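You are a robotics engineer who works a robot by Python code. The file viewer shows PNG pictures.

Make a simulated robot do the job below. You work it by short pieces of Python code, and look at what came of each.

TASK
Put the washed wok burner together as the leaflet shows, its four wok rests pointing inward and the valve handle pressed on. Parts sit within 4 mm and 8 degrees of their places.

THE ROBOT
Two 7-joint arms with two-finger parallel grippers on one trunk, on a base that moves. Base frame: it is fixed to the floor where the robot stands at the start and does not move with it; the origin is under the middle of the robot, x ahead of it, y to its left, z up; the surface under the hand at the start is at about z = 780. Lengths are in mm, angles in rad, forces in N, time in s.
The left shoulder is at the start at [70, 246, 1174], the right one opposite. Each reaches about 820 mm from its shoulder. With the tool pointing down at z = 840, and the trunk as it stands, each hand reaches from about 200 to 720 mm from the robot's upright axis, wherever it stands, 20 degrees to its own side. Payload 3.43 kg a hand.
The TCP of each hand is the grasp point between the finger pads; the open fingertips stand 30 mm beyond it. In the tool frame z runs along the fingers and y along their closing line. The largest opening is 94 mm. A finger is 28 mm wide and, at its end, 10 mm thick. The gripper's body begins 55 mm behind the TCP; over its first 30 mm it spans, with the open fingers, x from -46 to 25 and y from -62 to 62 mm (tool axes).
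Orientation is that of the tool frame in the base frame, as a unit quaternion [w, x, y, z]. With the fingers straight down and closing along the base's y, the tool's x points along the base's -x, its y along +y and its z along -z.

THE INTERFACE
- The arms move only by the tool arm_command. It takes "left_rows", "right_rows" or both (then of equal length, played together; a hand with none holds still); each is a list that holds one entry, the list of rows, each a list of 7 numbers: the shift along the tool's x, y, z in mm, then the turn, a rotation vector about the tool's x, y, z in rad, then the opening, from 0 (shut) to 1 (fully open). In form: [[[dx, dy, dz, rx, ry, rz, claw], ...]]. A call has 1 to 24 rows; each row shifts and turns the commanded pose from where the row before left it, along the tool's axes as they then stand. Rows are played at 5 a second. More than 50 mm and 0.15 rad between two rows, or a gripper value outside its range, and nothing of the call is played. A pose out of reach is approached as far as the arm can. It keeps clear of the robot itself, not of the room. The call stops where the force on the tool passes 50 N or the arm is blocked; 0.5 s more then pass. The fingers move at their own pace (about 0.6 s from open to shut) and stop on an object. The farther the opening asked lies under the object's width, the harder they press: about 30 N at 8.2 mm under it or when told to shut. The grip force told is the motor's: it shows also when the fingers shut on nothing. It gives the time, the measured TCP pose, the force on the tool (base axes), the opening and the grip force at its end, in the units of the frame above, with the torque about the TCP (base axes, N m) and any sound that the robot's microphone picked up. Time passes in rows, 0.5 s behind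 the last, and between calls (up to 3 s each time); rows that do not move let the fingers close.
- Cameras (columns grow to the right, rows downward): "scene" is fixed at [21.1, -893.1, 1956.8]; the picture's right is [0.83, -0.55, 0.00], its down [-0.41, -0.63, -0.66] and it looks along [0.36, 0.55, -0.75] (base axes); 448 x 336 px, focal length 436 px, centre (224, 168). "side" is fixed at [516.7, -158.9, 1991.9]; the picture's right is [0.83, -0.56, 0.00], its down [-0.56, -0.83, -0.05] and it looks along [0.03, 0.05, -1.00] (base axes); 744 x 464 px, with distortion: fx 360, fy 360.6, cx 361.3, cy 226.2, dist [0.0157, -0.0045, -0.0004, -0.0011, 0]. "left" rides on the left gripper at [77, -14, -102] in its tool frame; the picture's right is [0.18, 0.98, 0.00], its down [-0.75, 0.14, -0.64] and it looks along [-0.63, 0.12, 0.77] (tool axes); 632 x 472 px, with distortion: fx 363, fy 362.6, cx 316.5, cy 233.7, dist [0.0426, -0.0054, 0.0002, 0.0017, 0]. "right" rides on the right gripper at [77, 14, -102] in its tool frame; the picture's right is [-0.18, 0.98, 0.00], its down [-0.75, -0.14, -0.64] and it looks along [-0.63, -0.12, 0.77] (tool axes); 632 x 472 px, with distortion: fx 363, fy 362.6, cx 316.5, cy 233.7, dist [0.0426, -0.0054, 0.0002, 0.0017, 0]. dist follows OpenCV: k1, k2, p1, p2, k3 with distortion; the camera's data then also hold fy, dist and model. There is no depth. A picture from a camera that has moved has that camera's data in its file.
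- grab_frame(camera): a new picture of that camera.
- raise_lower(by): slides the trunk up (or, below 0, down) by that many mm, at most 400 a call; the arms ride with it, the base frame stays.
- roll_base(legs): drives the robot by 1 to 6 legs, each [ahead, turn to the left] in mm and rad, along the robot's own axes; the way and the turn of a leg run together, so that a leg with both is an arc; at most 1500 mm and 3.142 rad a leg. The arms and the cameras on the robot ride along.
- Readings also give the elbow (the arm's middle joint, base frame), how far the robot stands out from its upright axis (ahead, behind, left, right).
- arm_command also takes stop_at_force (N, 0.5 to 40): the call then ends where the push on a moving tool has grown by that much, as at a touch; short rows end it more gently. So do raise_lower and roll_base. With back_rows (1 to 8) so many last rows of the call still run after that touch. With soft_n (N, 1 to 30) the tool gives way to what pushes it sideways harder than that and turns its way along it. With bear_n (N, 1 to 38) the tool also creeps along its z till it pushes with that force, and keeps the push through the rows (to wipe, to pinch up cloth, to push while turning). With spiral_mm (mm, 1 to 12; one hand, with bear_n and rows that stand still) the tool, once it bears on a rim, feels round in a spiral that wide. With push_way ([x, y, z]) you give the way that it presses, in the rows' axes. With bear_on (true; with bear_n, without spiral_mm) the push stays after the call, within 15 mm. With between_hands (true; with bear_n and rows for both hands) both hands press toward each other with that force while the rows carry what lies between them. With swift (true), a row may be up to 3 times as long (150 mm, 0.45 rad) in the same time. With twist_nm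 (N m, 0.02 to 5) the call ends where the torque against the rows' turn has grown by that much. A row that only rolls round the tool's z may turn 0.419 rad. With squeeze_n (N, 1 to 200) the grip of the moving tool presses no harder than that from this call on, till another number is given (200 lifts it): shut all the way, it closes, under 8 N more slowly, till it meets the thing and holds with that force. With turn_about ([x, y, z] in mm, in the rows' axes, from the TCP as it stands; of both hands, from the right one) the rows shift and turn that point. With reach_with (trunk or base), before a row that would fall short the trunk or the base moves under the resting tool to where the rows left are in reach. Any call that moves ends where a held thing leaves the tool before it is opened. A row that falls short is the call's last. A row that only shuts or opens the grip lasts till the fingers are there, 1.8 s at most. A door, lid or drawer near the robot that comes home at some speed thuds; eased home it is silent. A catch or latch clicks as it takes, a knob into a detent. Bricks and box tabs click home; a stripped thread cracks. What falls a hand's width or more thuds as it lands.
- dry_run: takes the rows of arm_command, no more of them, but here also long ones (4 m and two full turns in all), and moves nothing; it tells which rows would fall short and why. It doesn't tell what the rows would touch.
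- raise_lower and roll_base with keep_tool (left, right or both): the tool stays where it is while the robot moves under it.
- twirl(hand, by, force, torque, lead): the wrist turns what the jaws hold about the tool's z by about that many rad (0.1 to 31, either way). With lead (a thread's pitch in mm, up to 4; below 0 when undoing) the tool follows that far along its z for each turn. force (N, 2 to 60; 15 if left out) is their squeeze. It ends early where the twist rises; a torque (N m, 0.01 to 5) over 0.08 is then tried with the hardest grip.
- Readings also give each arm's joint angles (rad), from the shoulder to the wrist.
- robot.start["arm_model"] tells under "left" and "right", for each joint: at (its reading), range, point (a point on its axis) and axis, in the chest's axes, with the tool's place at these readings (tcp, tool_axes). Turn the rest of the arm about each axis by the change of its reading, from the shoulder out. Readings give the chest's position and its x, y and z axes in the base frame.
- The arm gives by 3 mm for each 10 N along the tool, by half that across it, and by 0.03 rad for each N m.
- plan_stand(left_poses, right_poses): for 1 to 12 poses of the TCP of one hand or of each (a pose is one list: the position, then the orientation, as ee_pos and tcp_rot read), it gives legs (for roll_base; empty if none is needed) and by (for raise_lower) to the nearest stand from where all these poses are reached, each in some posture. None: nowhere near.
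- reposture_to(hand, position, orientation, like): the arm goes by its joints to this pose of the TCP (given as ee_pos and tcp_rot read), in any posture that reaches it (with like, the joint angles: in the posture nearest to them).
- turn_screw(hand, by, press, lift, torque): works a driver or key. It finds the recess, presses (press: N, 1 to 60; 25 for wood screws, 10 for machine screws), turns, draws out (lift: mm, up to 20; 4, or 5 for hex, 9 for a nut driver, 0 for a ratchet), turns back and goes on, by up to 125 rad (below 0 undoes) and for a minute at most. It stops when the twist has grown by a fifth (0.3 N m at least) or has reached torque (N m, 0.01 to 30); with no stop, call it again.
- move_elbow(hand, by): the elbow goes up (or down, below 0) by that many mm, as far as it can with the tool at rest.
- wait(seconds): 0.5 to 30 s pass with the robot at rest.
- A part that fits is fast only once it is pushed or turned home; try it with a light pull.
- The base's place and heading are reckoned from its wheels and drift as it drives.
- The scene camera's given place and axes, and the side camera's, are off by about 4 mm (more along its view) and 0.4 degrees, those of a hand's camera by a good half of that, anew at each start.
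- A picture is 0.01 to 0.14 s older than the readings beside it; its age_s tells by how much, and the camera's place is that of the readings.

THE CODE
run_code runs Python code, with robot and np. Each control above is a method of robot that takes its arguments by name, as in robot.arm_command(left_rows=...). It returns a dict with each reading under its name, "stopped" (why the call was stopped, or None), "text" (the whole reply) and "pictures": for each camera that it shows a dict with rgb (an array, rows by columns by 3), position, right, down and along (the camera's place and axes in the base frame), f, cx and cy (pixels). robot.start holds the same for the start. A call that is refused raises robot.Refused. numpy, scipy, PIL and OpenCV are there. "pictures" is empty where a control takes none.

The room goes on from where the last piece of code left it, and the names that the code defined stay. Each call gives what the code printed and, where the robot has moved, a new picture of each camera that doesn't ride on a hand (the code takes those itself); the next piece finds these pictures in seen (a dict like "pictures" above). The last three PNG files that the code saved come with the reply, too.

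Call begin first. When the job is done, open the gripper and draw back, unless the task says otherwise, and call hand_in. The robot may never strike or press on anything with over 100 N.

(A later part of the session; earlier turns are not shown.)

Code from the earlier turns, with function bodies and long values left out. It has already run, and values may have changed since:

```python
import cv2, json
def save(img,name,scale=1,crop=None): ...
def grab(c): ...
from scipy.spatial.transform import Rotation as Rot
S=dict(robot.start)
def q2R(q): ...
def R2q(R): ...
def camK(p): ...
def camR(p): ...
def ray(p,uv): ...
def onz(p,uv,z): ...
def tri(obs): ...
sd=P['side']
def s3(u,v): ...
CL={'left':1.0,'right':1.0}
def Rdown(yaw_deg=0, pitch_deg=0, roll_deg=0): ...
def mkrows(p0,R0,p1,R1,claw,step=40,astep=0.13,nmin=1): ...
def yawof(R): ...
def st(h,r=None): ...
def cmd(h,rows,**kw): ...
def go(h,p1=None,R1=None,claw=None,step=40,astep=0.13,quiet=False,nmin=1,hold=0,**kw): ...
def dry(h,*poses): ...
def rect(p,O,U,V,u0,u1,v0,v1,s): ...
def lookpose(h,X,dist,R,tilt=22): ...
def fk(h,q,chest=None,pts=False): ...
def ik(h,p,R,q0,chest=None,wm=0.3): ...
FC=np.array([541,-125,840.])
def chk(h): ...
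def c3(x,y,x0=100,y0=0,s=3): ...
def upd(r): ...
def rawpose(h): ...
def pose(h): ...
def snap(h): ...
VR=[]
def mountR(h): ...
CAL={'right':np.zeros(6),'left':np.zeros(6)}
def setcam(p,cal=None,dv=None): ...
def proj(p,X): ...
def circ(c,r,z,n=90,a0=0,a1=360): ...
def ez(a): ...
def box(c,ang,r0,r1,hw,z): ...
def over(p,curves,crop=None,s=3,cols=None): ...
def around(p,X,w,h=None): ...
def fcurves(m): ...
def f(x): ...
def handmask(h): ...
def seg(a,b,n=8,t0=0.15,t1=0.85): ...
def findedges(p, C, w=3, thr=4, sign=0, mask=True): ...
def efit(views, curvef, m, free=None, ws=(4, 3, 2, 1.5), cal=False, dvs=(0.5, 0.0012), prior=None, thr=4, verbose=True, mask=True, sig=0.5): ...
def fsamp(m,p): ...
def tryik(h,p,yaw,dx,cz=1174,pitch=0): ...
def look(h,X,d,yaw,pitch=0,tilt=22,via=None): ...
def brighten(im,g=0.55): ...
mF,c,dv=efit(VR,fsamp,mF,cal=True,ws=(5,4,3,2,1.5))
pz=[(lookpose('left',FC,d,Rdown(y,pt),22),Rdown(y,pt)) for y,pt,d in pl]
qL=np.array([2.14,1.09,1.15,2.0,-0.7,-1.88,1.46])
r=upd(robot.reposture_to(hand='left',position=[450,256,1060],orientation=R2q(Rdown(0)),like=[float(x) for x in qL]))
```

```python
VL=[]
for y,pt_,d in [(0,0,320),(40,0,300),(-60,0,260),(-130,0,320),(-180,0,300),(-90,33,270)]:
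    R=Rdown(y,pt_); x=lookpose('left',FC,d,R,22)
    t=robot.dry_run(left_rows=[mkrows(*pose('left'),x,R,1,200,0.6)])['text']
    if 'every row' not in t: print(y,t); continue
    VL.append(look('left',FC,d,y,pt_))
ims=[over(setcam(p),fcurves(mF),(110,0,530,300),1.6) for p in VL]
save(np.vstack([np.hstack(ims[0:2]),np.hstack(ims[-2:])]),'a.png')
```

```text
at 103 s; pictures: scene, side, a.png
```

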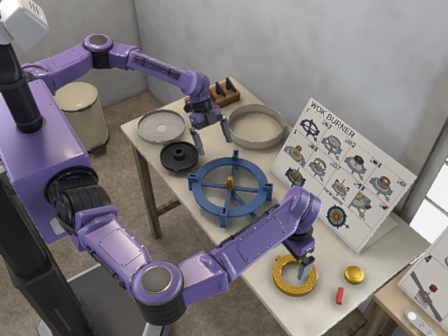

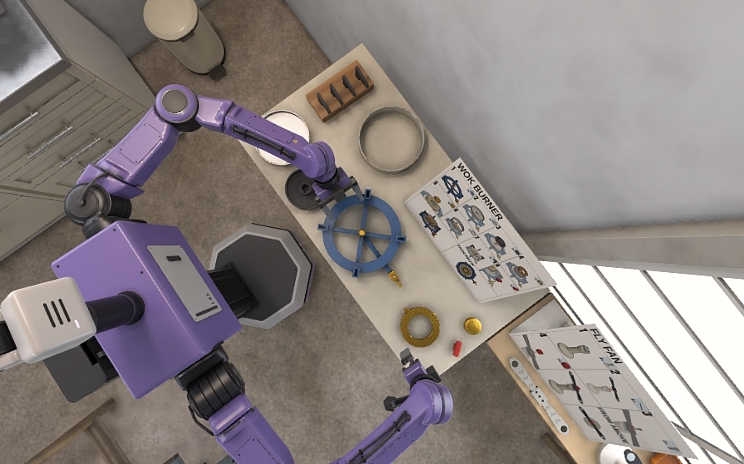

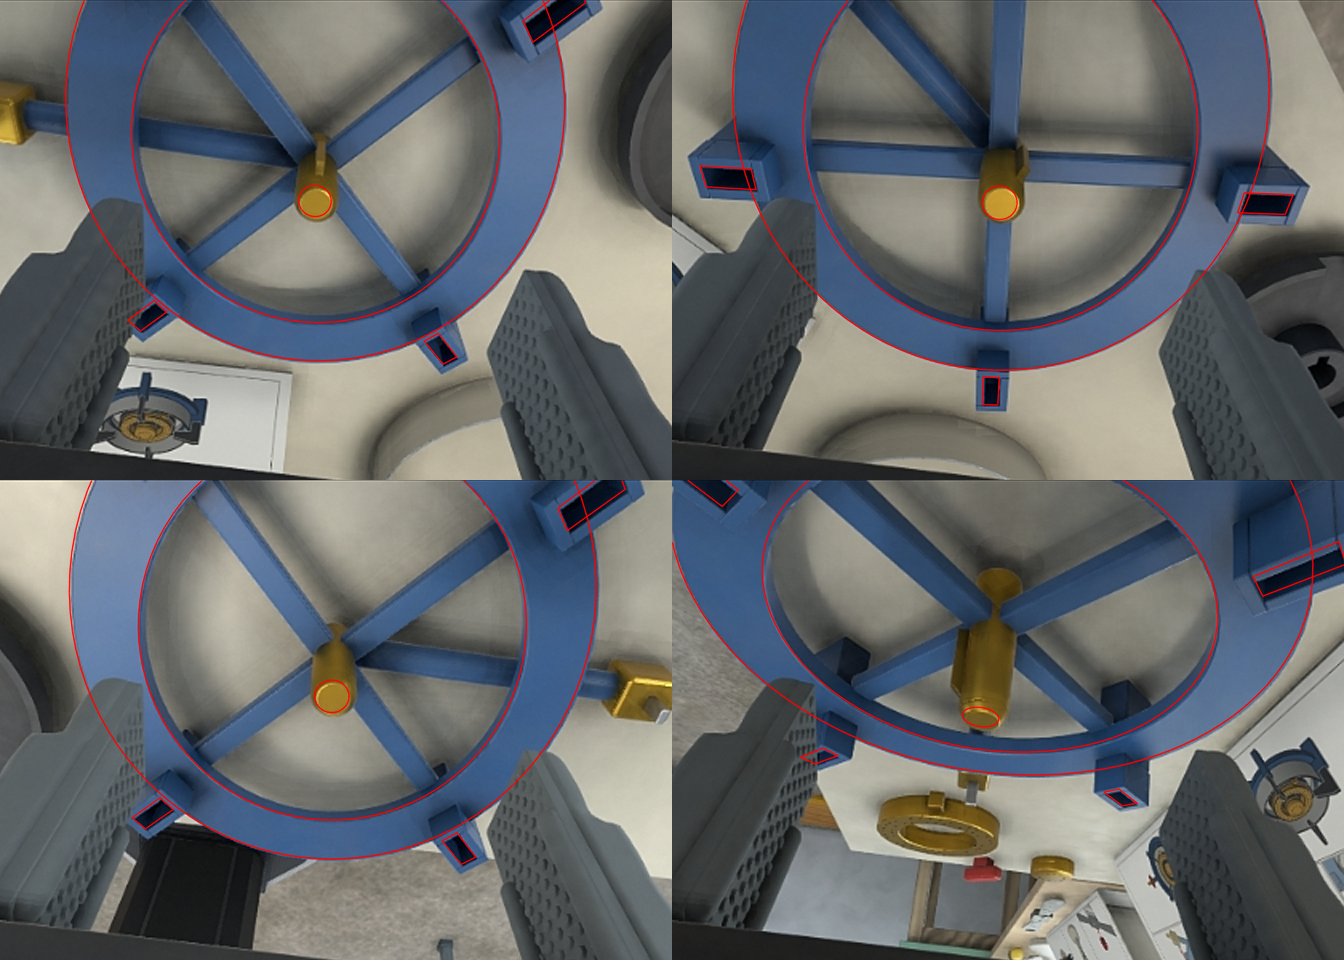

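```python
mL,c,dv=efit(VL,fsamp,mF,cal=True,ws=(4,3,2,1.5),prior=[3,3,1,0.7,0.7,3,0.7,0.7,0.2,3,0.2,3]); CAL['left']=c.copy(); print(dv*[1,1,1,1000,1000,1000])
BV=[look('left',(470,102,805),230,-90,15)]
TV=[look('left',(497,293,785),290,-90,10)]
TV.append(look('left',(497,293,785),290,0,0))
BV.append(look('left',(470,102,805),230,0,-5))
save(np.hstack([over(setcam(p),[],(110,0,530,300),1.7) for p in TV]),'a.png')
save(brighten(over(setcam(BV[0]),[],(150,0,490,280),3.5)),'b.png');save(brighten(over(setcam(BV[1]),[],(150,0,490,280),3.5)),'c.png')
```

```text
m [ 537.61 -128.64    2.65  126.99   95.46  830.93  113.75  136.67    4.92  853.38    8.03  865.4 ] 
sd [0.24 0.25 0.16 0.35 0.26 0.88 0.32 0.38 0.05 0.87 0.08 0.89]
n,medres [(151, 0.15), (167, 0.21), (158, 0.13), (162, 0.17), (155, 0.15), (167, 0.18)]
cal [1.2237, -0.7114, 0.2379, 0.0006, -0.0028, -0.0005] [0.4763, 0.5648, 1.0588, 0.0011, 0.001, 0.0028]
[[-0.43 -0.22 -0.2  -0.06  0.45 -0.1 ]
 [ 0.3  -0.06  0.07 -0.13 -0.08 -0.17]
 [ 0.49  0.28 -0.25  0.4  -0.43  0.31]
 [-0.18 -0.18  0.18 -0.46  0.56 -0.1 ]
 [ 0.01 -0.07 -0.19 -0.06  0.32  0.02]
 [-0.18  0.25  0.29  0.19  0.3  -0.1 ]]
at 112 s; pictures: scene, side, a.png, b.png, c.png
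```

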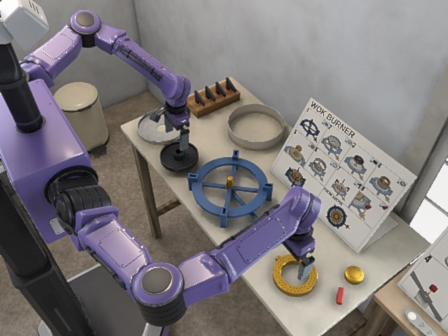

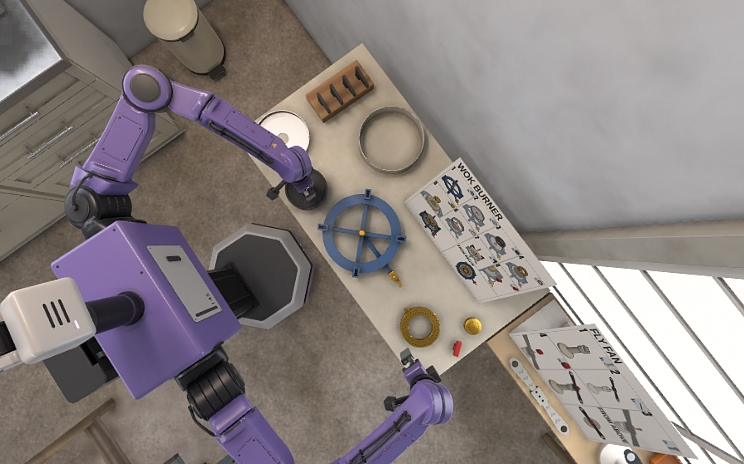

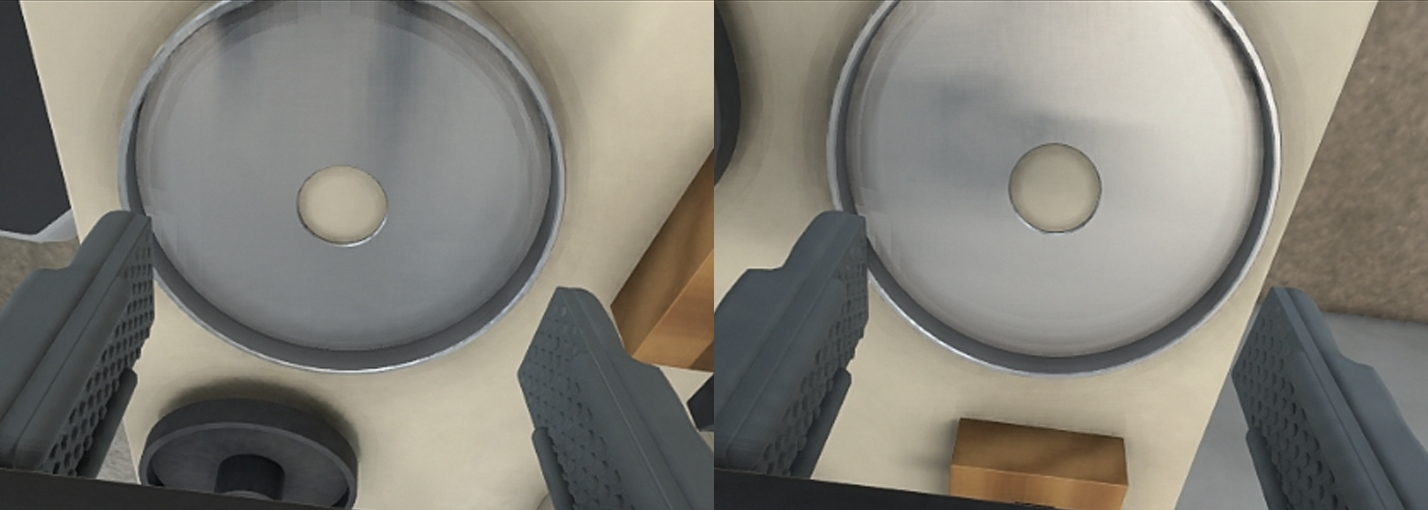

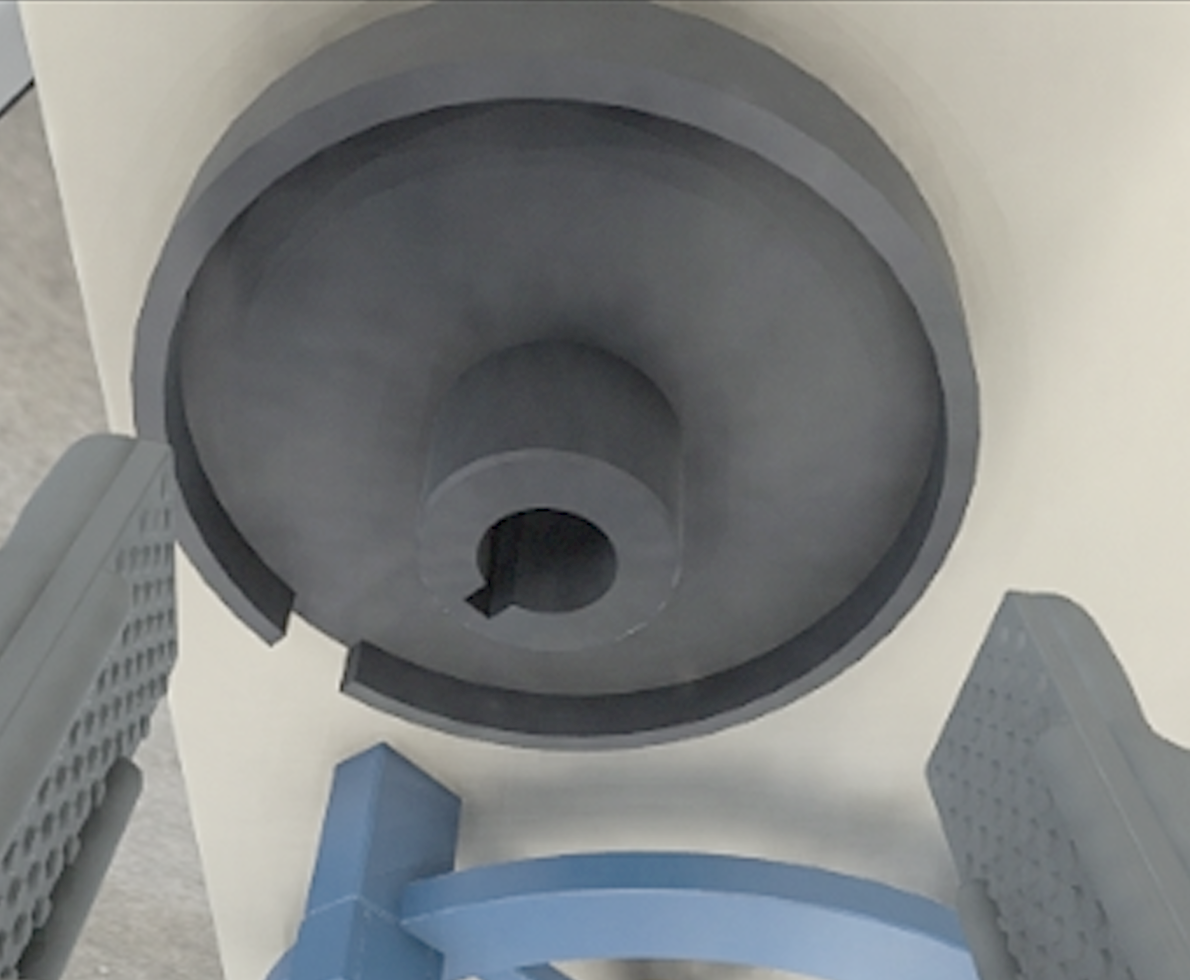

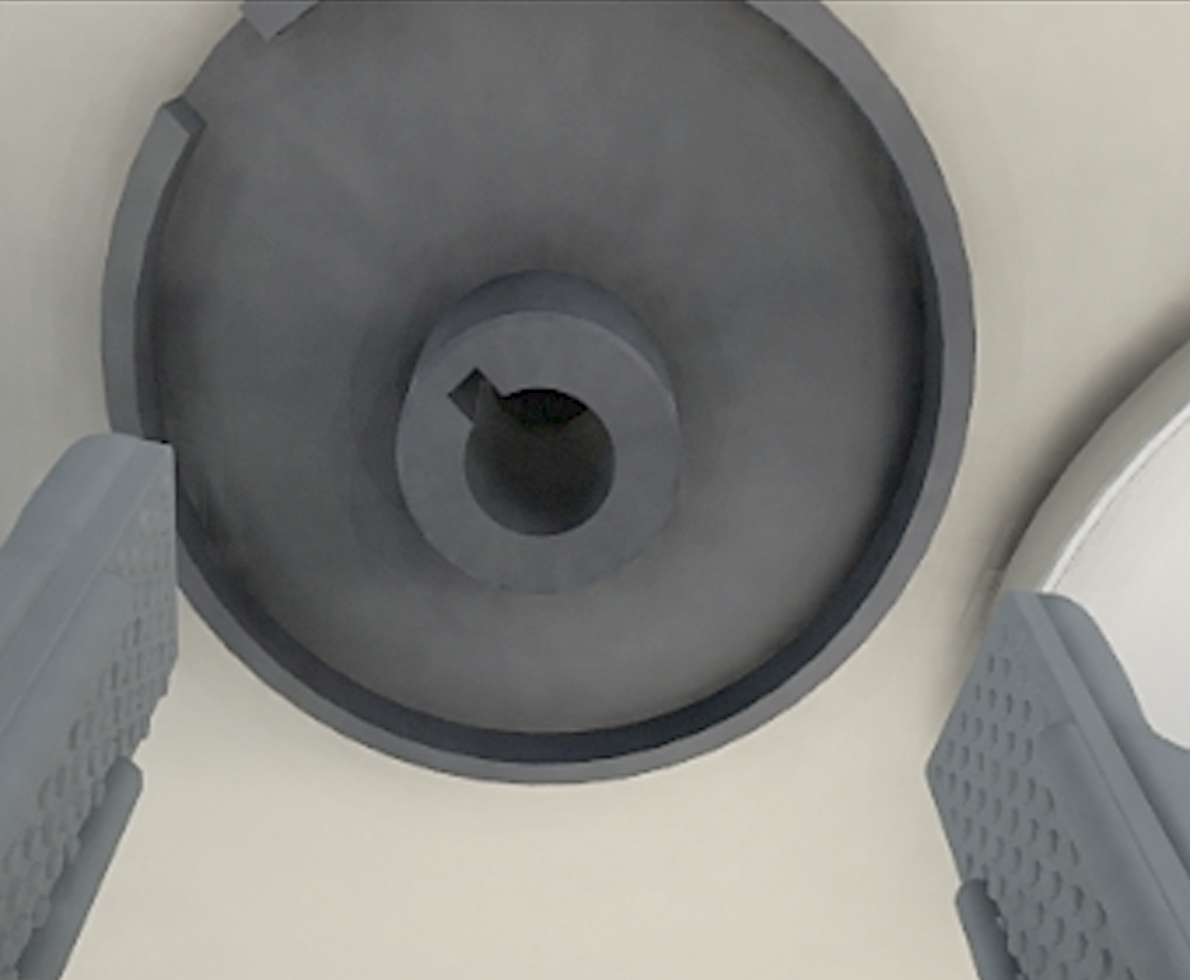

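```python
mF=(mF+mL)/2; Fc=mF[:2].copy(); FY=mF[2]
b0,b1=[setcam(p) for p in BV]
cb=lambda x,y:c3(x,y,150,0,3.5)
print('hub',tri([(b0,cb(546,559)),(b1,cb(540,461))]))
print('key1',tri([(b0,cb(466,600)),(b1,cb(476,367))]),'key2',tri([(b0,cb(489,618)),(b1,cb(448,394))]))
print('notch',tri([(b0,cb(341,690)),(b1,cb(163,104))]),tri([(b0,cb(272,643)),(b1,cb(243,13))]))
t0,t1=[setcam(p) for p in TV]
ct=lambda x,y:c3(x,y,110,0,1.7)
print('trayhole',tri([(t0,ct(343,205)),(t1,ct(1055-714,188))]))
print(onz(t1,ct(1279-714,150),798),onz(t1,ct(827-714,150),798),onz(t1,ct(1055-714,377),798))
print(onz(b1,cb(975,350),808),onz(b1,cb(103,330),808),onz(b1,cb(680,450),825),onz(b1,cb(398,450),825),onz(b1,cb(615,460),825),onz(b1,cb(465,460),825))
```

```text
hub (array([467.22,  96.69, 834.71]), [[-0.0, -0.0], [-0.0, 0.0]])
key1 (array([455.25,  85.18, 835.37]), [[-0.3, -0.2], [-0.2, 0.4]]) key2 (array([459.68,  81.72, 835.36]), [[-0.1, -0.1], [-0.0, 0.1]])
notch (array([432.85,  37.24, 819.37]), [[-0.2, -0.1], [-0.1, 0.3]]) (array([419.61,  47.98, 819.38]), [[0.4, 0.2], [0.2, -0.6]])
trayhole (array([494.53, 288.71, 780.7 ]), [[0.5, 0.4], [0.4, -0.6]])
[456.93 373.01 798.  ] [490.67 195.02 798.  ] [587.53 305.28 798.  ]
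[445.48 165.2  808.  ] [468.59  24.76 808.  ] [464.82 118.72 825.  ] [473.02  74.69 825.  ] [468.28 108.88 825.  ] [472.66  85.34 825.  ]
at 112 s; pictures: none, as the robot has not moved
```

```python
def camdir(p,c): d=np.array(setcam(p)['position'][:2])-c[:2]; return np.degrees(np.arctan2(d[1],d[0]))
# tray: x,y,Ro,ztop,rhole,zfloor,Rin
def tsamp(m,p):
    a=camdir(p,m)
    return [circ(m,m[2],m[3],50,a+80,a+280),circ(m,m[4],m[5],20,a-70,a+70),circ(m,m[6],m[5],30,a+120,a+240)]
mT,_,dv=efit(TV,tsamp,[494.5,288.7,92,798,18,782,89],ws=(5,3,2,1.5))
# bowl: x,y,ang,Ro,Ri,zrim,rhub,rhole,zhub,keyhw,keyr,notchhw
def bsamp(m,p):
    a=m[2]; c=m[:2]; cd=camdir(p,m)
    k=box(c,a,m[7],m[10],m[9],m[8]); n=box(c,a,m[4]-0.5,m[3]-0.5,m[11],m[5])
    return [circ(c,m[3],m[5],60,a+12,a+348),circ(c,m[4],m[5],60,a+12,a+348),circ(c,m[6],m[8],20,cd-80,cd+80),circ(c,m[7],m[8],30,a+25,a+335),seg(k[0],k[1],4),seg(k[1],k[2],4),seg(k[2],k[3],4),seg(n[0],n[1],4),seg(n[2],n[3],4)]
mB,_,dvb=efit(BV,bsamp,[467.2,96.7,233,68.3,63.5,819.3,21,11.2,835,2.8,16.5,8.5],ws=(3,2,1.5),thr=2)
save(np.hstack([over(setcam(p,None,d),tsamp(mT,p),(110,0,530,300),1.7) for p,d in zip(TV,dv)]),'a.png')
save(brighten(np.hstack([over(setcam(p,None,d),bsamp(mB,p),(170,0,450,240),2.6) for p,d in zip(BV,dvb)])),'b.png')
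# spokes height & key from the oblique views
q=setcam(VR[-1]); q2=setcam(VL[-1])
cv=[box(Fc,FY+45+90*k,12,95,6,820) for k in range(4)]+[box(Fc,FY+180,10,15,2,z) for z in (822,853)]+[circ(Fc,10,z) for z in (820,860)]
save(np.hstack([over(q,cv,(200,0,440,190),3),over(q2,cv,(190,0,430,190),3)]),'c.png')
```

```text
m [494.22 288.64  90.23 799.65  20.53 784.39  90.09] 
sd [0.48 0.5  0.48 1.16 0.3  1.33 0.69]
n,medres [(91, 0.13), (94, 0.15)]
m [467.51  96.7  232.71  69.02  64.06 819.62  22.    11.45 835.37   3.14  16.79   8.44] 
sd [0.4  0.47 0.14 0.31 0.28 0.9  0.14 0.08 0.83 0.12 0.2  0.14]
n,medres [(168, 0.11), (156, 0.05)]
at 112 s; pictures: a.png, b.png, c.png
```

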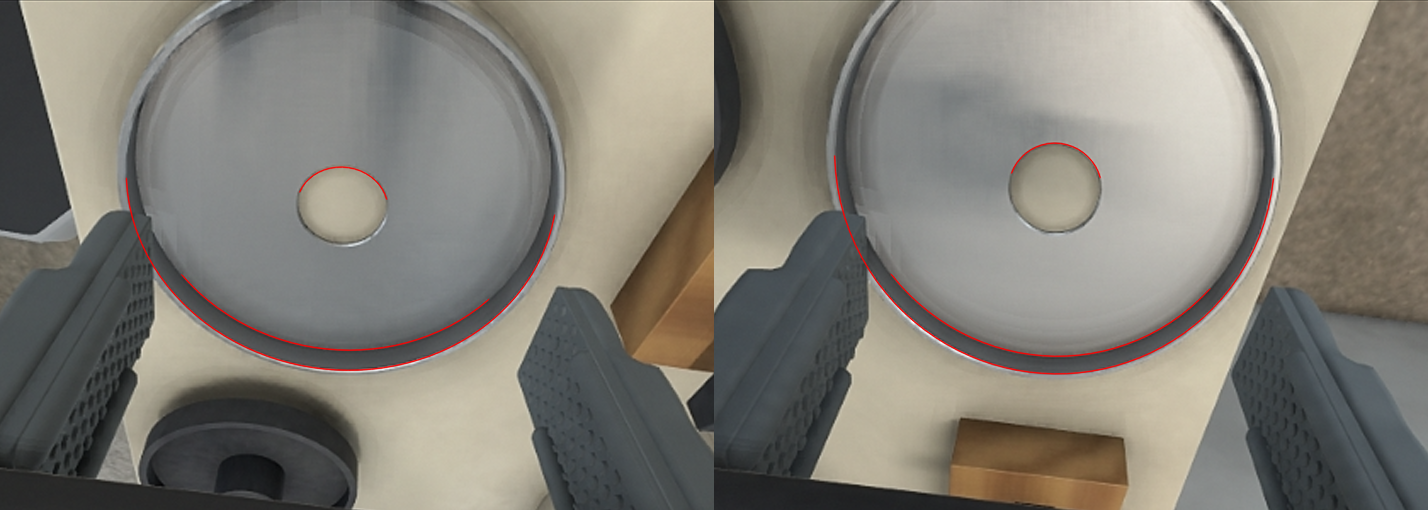

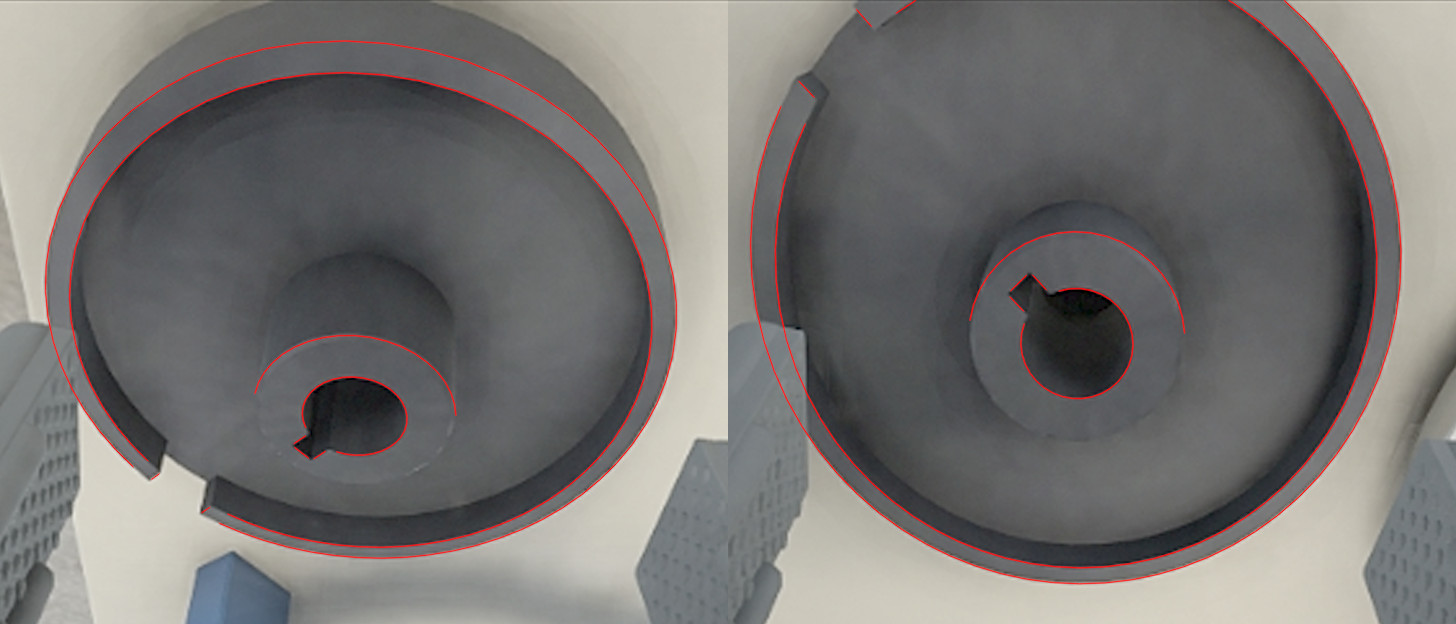

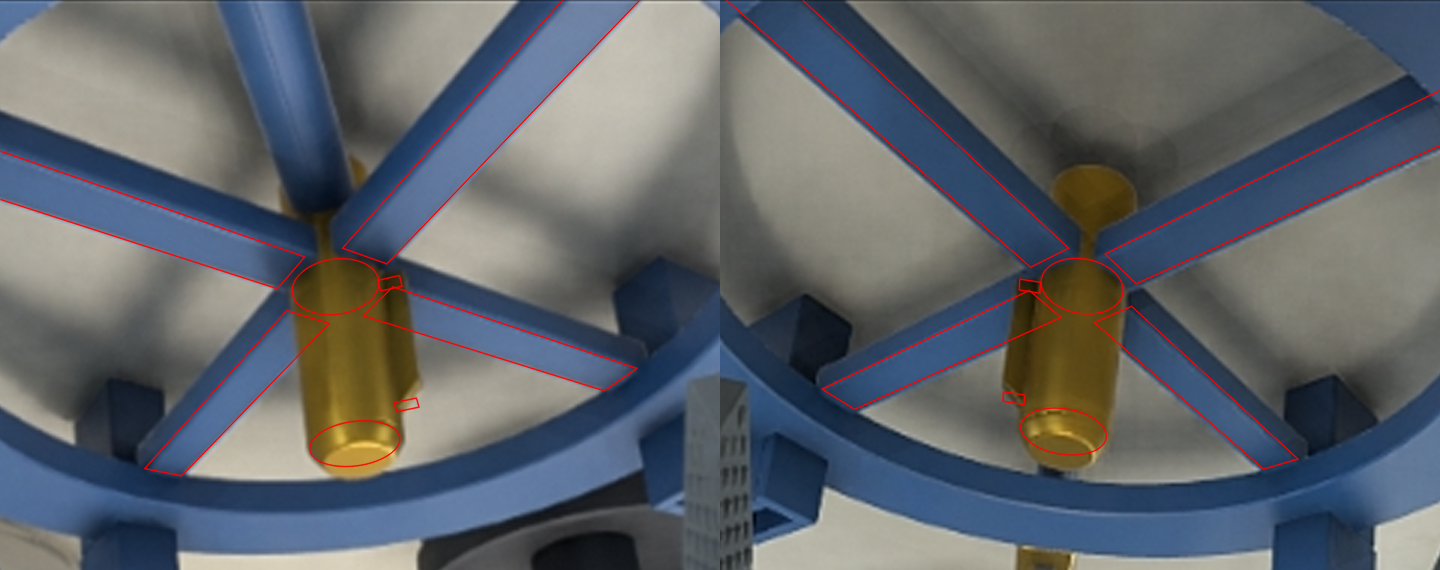

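```python
def goto(h,p,R=None,tol=0.6,n=2,**kw):
    r=go(h,p,R,quiet=True,**kw)
    for i in range(n):
        if r['stopped']: break
        pp,RR=pose(h)
        ea=0 if R is None else np.linalg.norm(Rot.from_matrix(RR@R.T).as_rotvec())
        if np.linalg.norm(pp-np.array(p))<tol and ea<0.004: break
        if np.linalg.norm(pp-np.array(p))>8: print('FAR OFF',pp); break
        r=go(h,p,R,quiet=True,hold=1)
    st(h,r); return r
def down(h,d,f=4,step=3,**kw):
    p,R=pose(h); n=int(np.ceil(abs(d)/step)); v=R.T@np.array([0,0,-d/n])
    r=cmd(h,[[float(v[0]),float(v[1]),float(v[2]),0,0,0,float(CL[h])]]*n,stop_at_force=f,**kw); st(h,r); return r
def grip(h,c,n=2,**kw):
    CL[h]=c; r=cmd(h,[[0,0,0,0,0,0,float(c)]]*n,**kw); st(h,r); return r
go('left',[610,190,900],Rdown(0),claw=0.25)
goto('left',[610,190,825],Rdown(0))
down('left',22,3,1.5)
go('left',[610,190,880],Rdown(0))
go('left',[494.2,380,880],Rdown(0))
goto('left',[494.2,380.1,840],Rdown(0))
p=snap('left'); save(over(setcam(p),[circ(mT,90.1,799),circ(mT,92.8,799)],None,2),'a.png')
```

```text
left t 113.8 pos [609.17 189.97 899.03] yaw 0.1 z [-0.002, -0.003, -1.0] F [0.6, -0.7, 0.2] T [0.01, -0.04, 0.01] w 23.7 gf 0.1 stopped: None
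   | left joints allow a turn about the tool's z of: [4.189, -2.793]
left t 115.7 pos [609.98 190.29 825.65] yaw 0.1 z [-0.001, -0.004, -1.0] F [0.3, -0.6, -0.3] T [-0.01, 0.01, -0.01] w 23.7 gf 0.2 stopped: None
   | left joints allow a turn about the tool's z of: [4.014, -2.793]
left t 118.9 pos [610.44 190.74 809.93] yaw 0.2 z [-0.0, -0.001, -1.0] F [0.1, -1.0, -0.1] T [0.03, 0.0, 0.0] w 23.7 gf 0.3 stopped: stopped in row 14 (left hand): the force on the tool changed by as much as was asked; the commanded pose now lies on the row's line, as far along as the tool got
   | left joints allow a turn about the tool's z of: [4.014, -2.793]
   | stopped in row 14 (left hand): the force on the tool changed by as much as was asked; the commanded pose now lies on the row's line, as far along as the tool got
left t 119.8 pos [610.55 189.94 879.16] yaw 0.0 z [-0.001, 0.001, -1.0] F [0.1, 0.5, 0.6] T [0.02, 0.01, 0.01] w 23.7 gf 0.1 stopped: None
   | left joints allow a turn about the tool's z of: [4.189, -2.793]
left t 121.5 pos [494.12 381.24 882.05] yaw 0.0 z [-0.002, 0.001, -1.0] F [-0.3, -0.2, -0.2] T [0.01, 0.02, -0.02] w 23.7 gf 0.0 stopped: None
   | left joints allow a turn about the tool's z of: [3.84, -2.094]
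left t 123.3 pos [493.87 379.68 840.13] yaw 0.1 z [0.003, -0.002, -1.0] F [0.6, -0.3, 0.4] T [-0.02, -0.03, -0.02] w 23.7 gf 0.1 stopped: None
   | left joints allow a turn about the tool's z of: [3.84, -2.094]
at 124 s; pictures: scene, side, a.png
```

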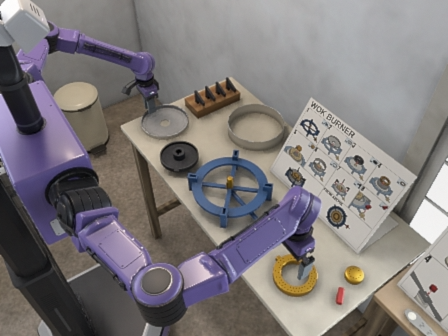

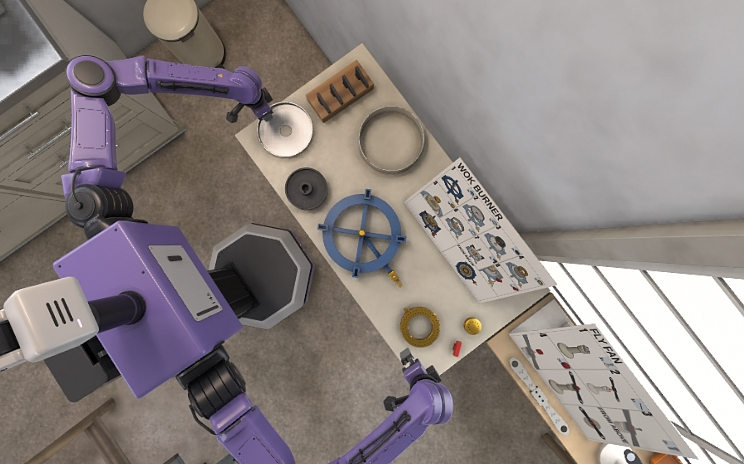

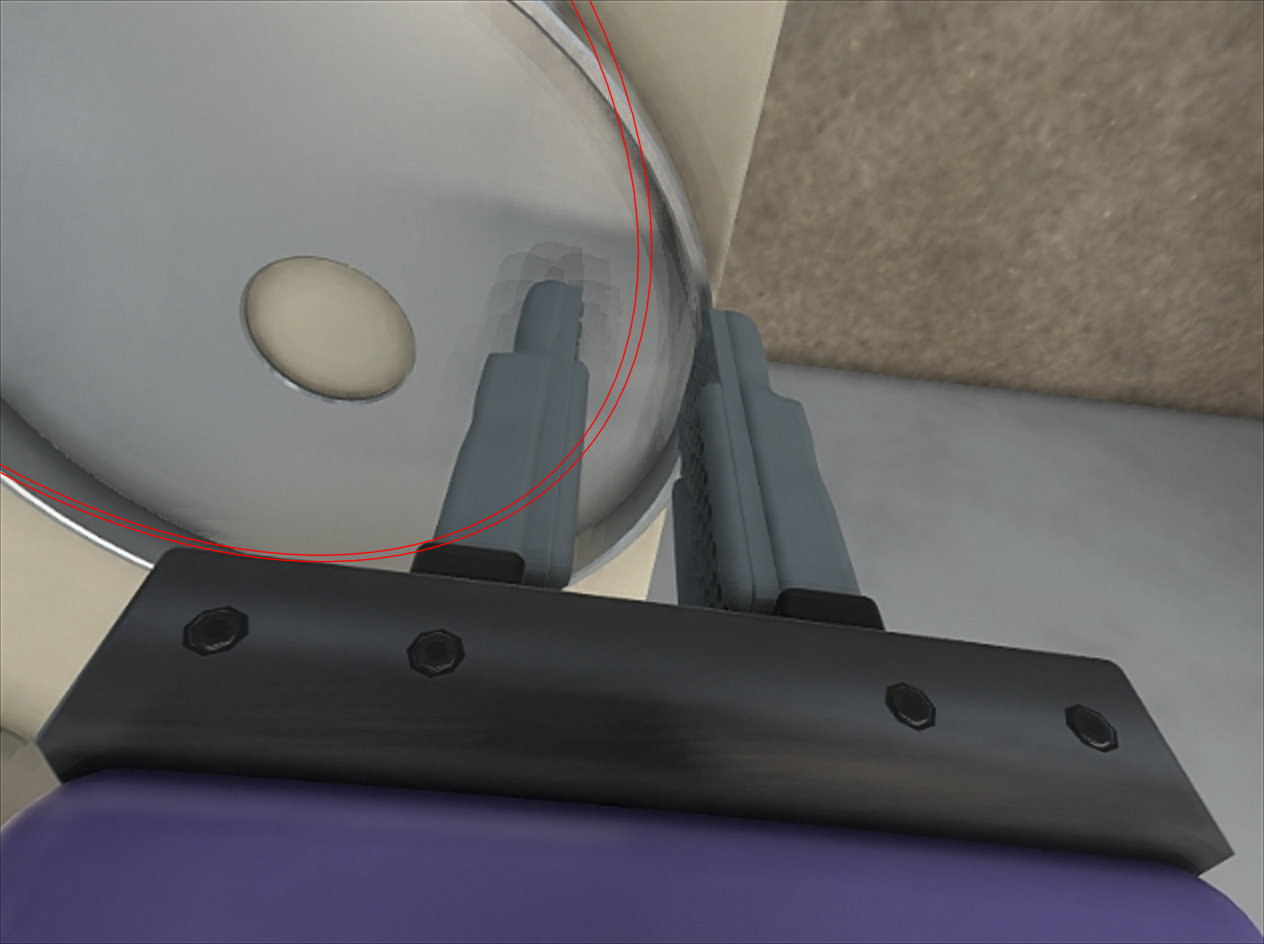

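```python
pnear=p
go('left',[494.2,380,930],Rdown(0))
TV2=[look('left',(512,305,785),300,0,0),look('left',(512,305,785),300,-80,10)]
sn=grab('side')
save(np.hstack([cv2.resize(x['rgb'][30:400,230:520],None,fx=2.4,fy=2.4,interpolation=cv2.INTER_CUBIC) for x in (sd,sn)]),'b.png')
save(np.hstack([over(setcam(p),[circ(mT,90.1,799)],(110,0,530,300),1.7) for p in TV2]),'a.png')
```

```text
left t 124.9 pos [493.88 378.86 932.6 ] yaw -0.5 z [0.001, 0.002, -1.0] F [-0.2, 0.5, 0.5] T [-0.03, 0.01, -0.01] w 23.7 gf 0.0 stopped: None
   | left joints allow a turn about the tool's z of: [4.014, -2.094]
at 130 s; pictures: scene, side, b.png, a.png
```

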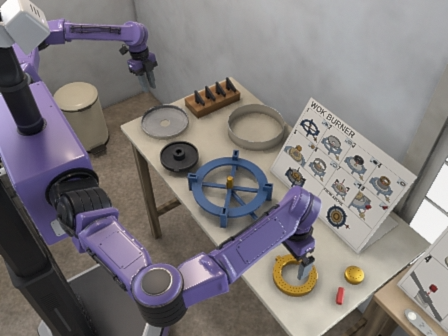

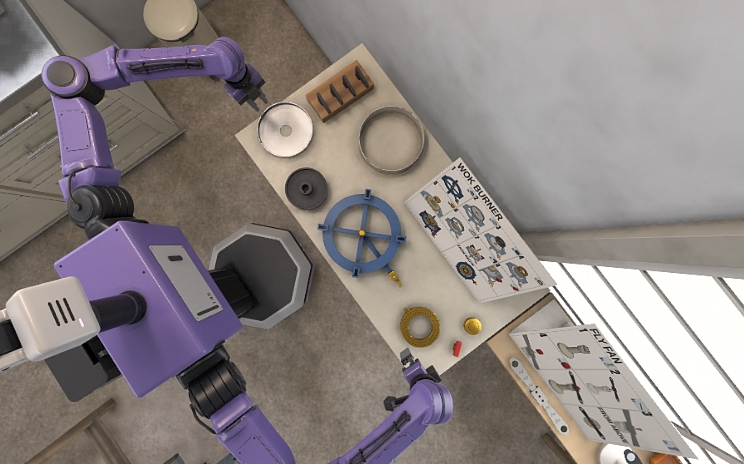

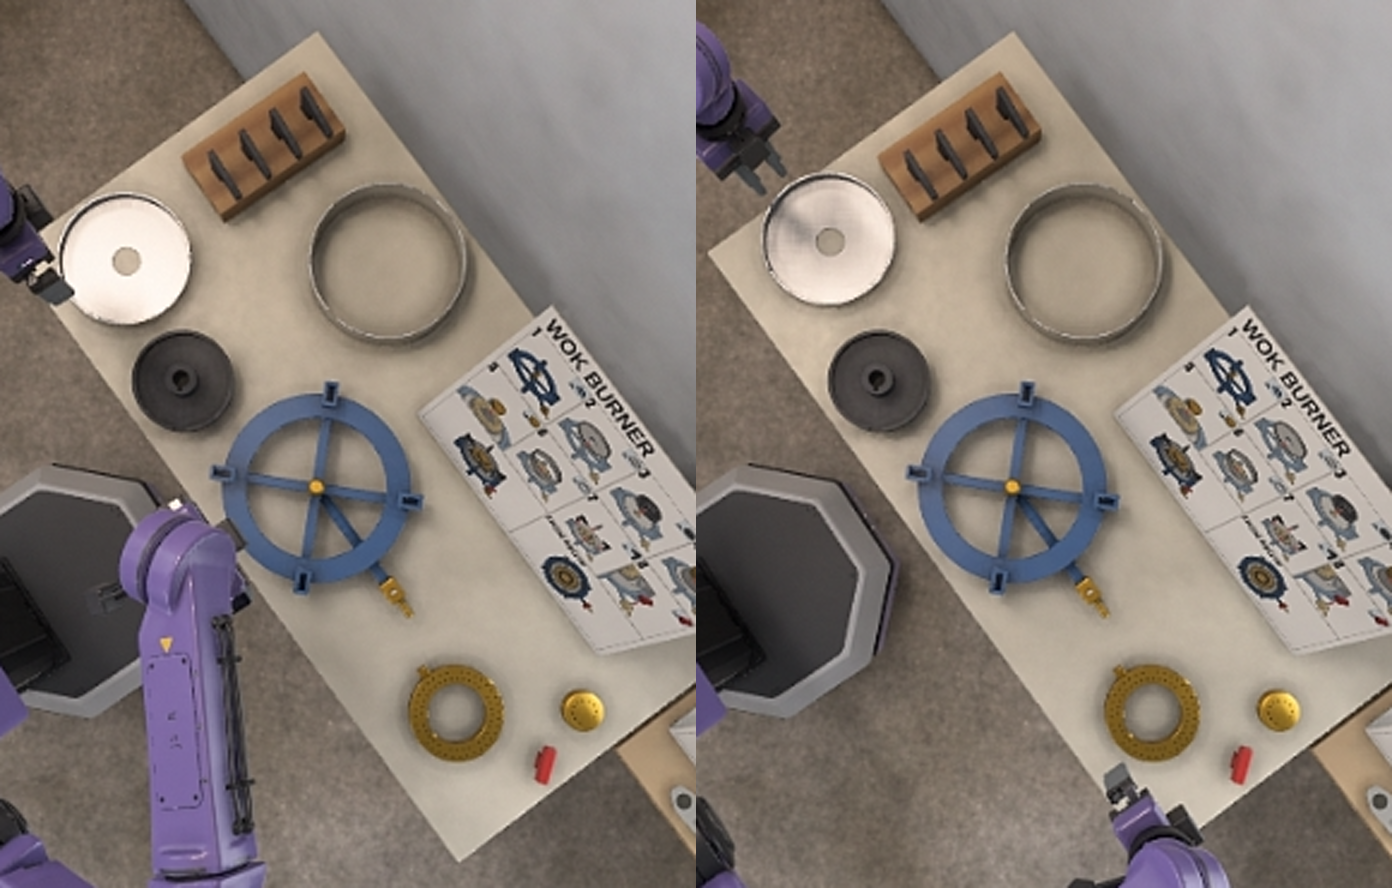

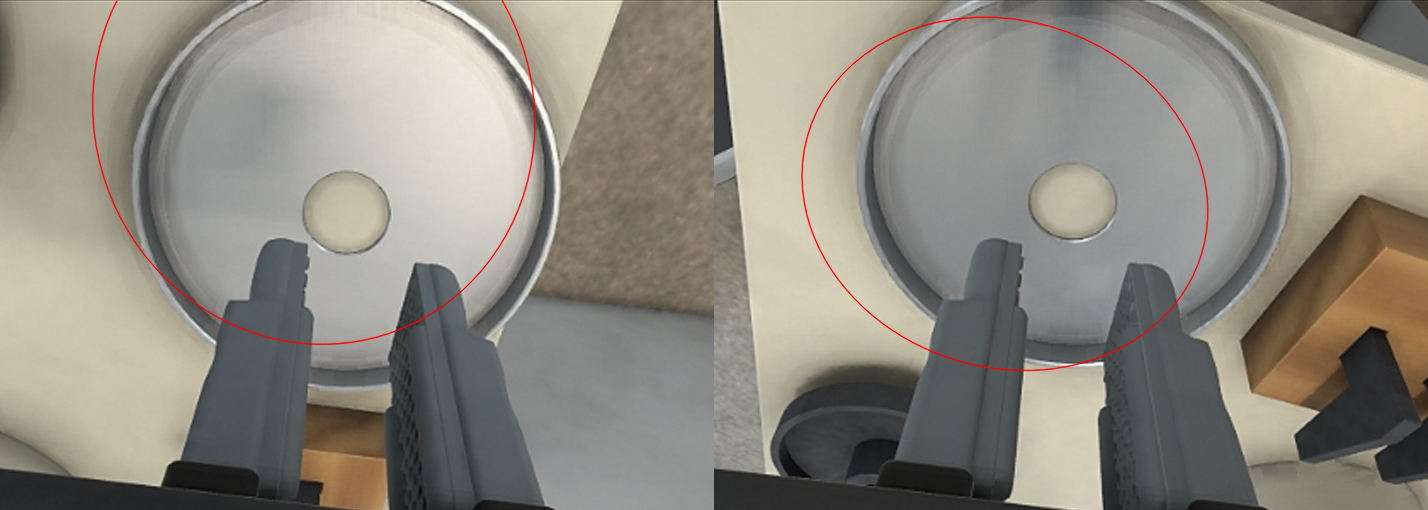

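```python
def fmask(p,w):
    q=dict(p); q['tp']=np.zeros(3); q['tR']=np.eye(3); q=setcam(q)
    m=np.zeros((472,632),np.uint8)
    for s in (-1,1):
        for (z0,z1,t) in [(10,31,12),(-58,14,20),(-58,-10,26)]:
            pts=np.array([(x,s*(w/2+y),z) for x in(-15.5,15.5) for y in (-2,t) for z in (z0,z1)])
            cv2.fillConvexPoly(m,cv2.convexHull(proj(q,pts).astype(np.int32)),1)
    pts=np.array([(x,y,z) for x in(-47,26) for y in (-64,64) for z in (-53,-70)])
    cv2.fillConvexPoly(m,cv2.convexHull(proj(q,pts).astype(np.int32)),1); m[330:]=1
    return cv2.dilate(m,np.ones((5,5),np.uint8))>0
mk=fmask(TV2[0],23.7)
g=tri([(setcam(TV2[0]),ct(346,212)),(setcam(TV2[1]),ct(1072-714,203))]); print(g)
m=mT.copy(); m[:2]=g[0][:2]
mT,_,dv=efit(TV2+[pnear],tsamp,m,ws=(4,3,2,1.5),mask=mk,prior=[5,5,.5,1,.3,1,.5])
im=over(setcam(pnear,None,dv[2]),[circ(mT,mT[2],mT[3]),circ(mT,mT[2]+2.7,mT[3]),circ(mT,mT[4],mT[5])],None,2)
im[cv2.resize(mk.astype(np.uint8),None,fx=2,fy=2,interpolation=0)>0,1]+=30
save(im,'a.png')
go('left',[mT[0],mT[1]+91.2,880],Rdown(0))
goto('left',[mT[0],mT[1]+91.2,836],Rdown(0))
p=snap('left'); save(over(setcam(p),[circ(mT,90.1,799),circ(mT,92.8,799),circ(mT,mT[4],mT[5])],(0,0,632,330),2),'b.png')
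```

```text
(array([518.73, 305.91, 781.11]), [[-0.2, 0.4], [-0.3, -0.3]])
m [518.85 306.8   90.58 799.47  20.78 784.35  90.27] 
sd [0.4  0.36 0.28 0.59 0.18 0.57 0.38]
n,medres [(49, 0.19), (50, 0.3), (29, 0.21)]
left t 132.6 pos [519.17 398.   878.51] yaw 0.3 z [-0.004, 0.003, -1.0] F [0.0, -0.3, -0.1] T [0.0, -0.04, 0.03] w 23.7 gf 0.1 stopped: None
   | left joints allow a turn about the tool's z of: [3.84, -2.269]
left t 134.4 pos [518.51 397.62 836.53] yaw -0.2 z [-0.003, 0.003, -1.0] F [0.4, 0.1, -0.1] T [0.02, -0.01, -0.02] w 23.7 gf 0.1 stopped: None
   | left joints allow a turn about the tool's z of: [3.84, -2.269]
at 135 s; pictures: scene, side, a.png, b.png
```

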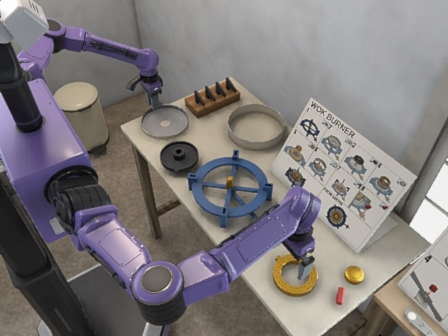

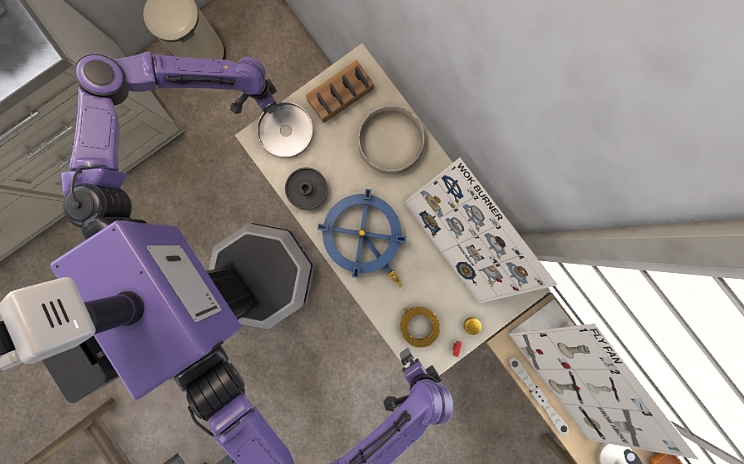

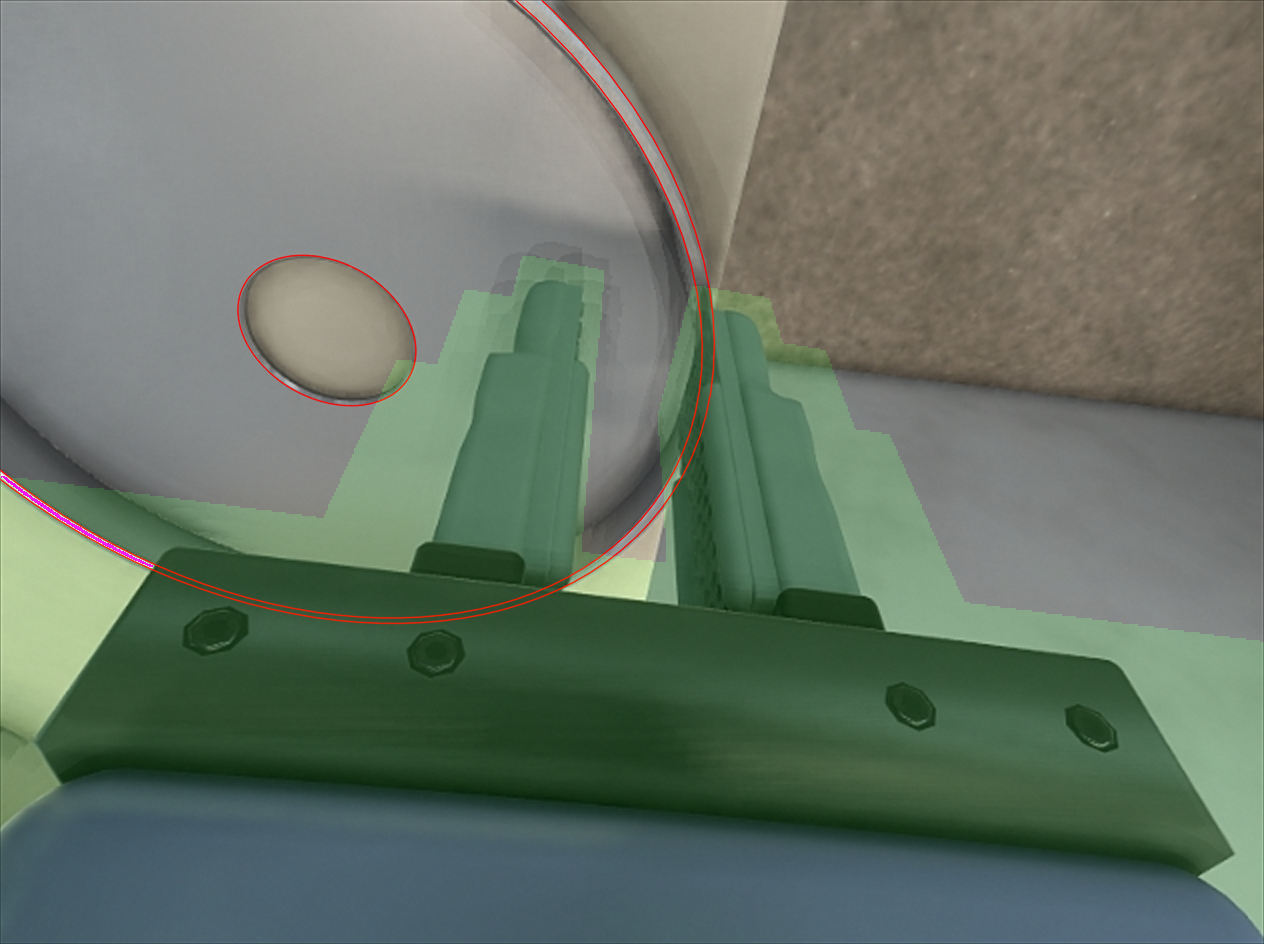

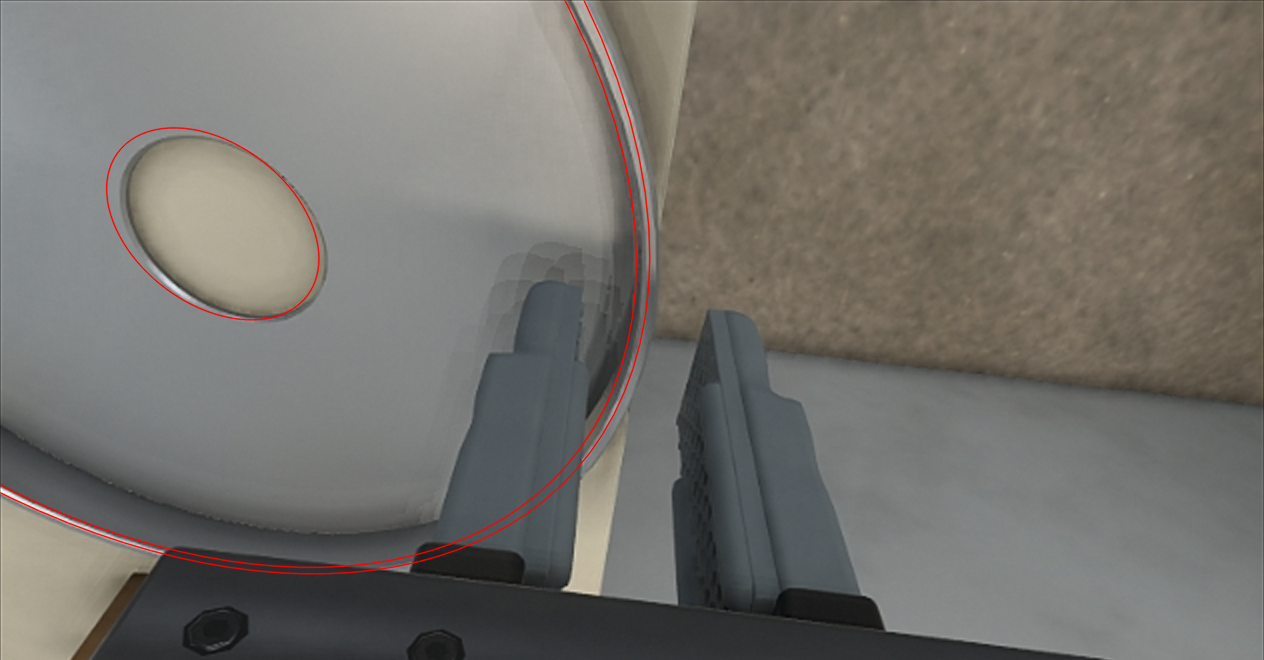

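```python
go('left',[mT[0],mT[1]+92.0,826],Rdown(0),quiet=True)
down('left',pose('left')[0][2]-815.0,4,2)
grip('left',0.0,3)
pg=snap('left'); GT=pose('left')
go('left',GT[0]+[0,0,30],None,step=6,hold=3)
p=snap('left'); st('left')
save(np.vstack([over(setcam(pg),[circ(mT,90.1,799),circ(mT,mT[4],mT[5])],(0,0,632,300),1.8),over(setcam(pg),[],(0,0,632,300),1.8)*0+over(setcam(dict(p,tp=pg['tp'],tR=pg['tR'])),[circ(mT,90.1,799),circ(mT,mT[4],mT[5])],(0,0,632,300),1.8)]),'a.png')
```

```text
left t 137.4 pos [517.96 399.67 814.86] yaw 0.3 z [0.003, -0.0, -1.0] F [-0.2, 0.2, 0.1] T [-0.02, 0.01, -0.02] w 23.7 gf 0.1 stopped: None
   | left joints allow a turn about the tool's z of: [3.84, -3.491]
left t 138.3 pos [517.76 400.02 814.33] yaw 0.4 z [0.003, -0.001, -1.0] F [-0.1, 0.5, -0.3] T [0.07, -0.16, 0.03] w 3.8 gf 30.2 stopped: None
   | left joints allow a turn about the tool's z of: [3.84, -3.491]
left t 141.0 pos [518.34 397.99 845.22] yaw 0.2 z [-0.001, -0.002, -1.0] F [0.2, 0.1, -1.8] T [0.19, 0.01, 0.03] w 3.8 gf 29.7 stopped: None
   | left joints allow a turn about the tool's z of: [3.84, -2.269]
left t 141.5 pos [518.79 398.84 845.2 ] yaw 0.3 z [0.0, -0.001, -1.0] F [0.3, -0.5, -2.6] T [0.24, 0.0, 0.04] w 3.8 gf 30.1 stopped: None
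at 141 s; pictures: scene, side, a.png
```

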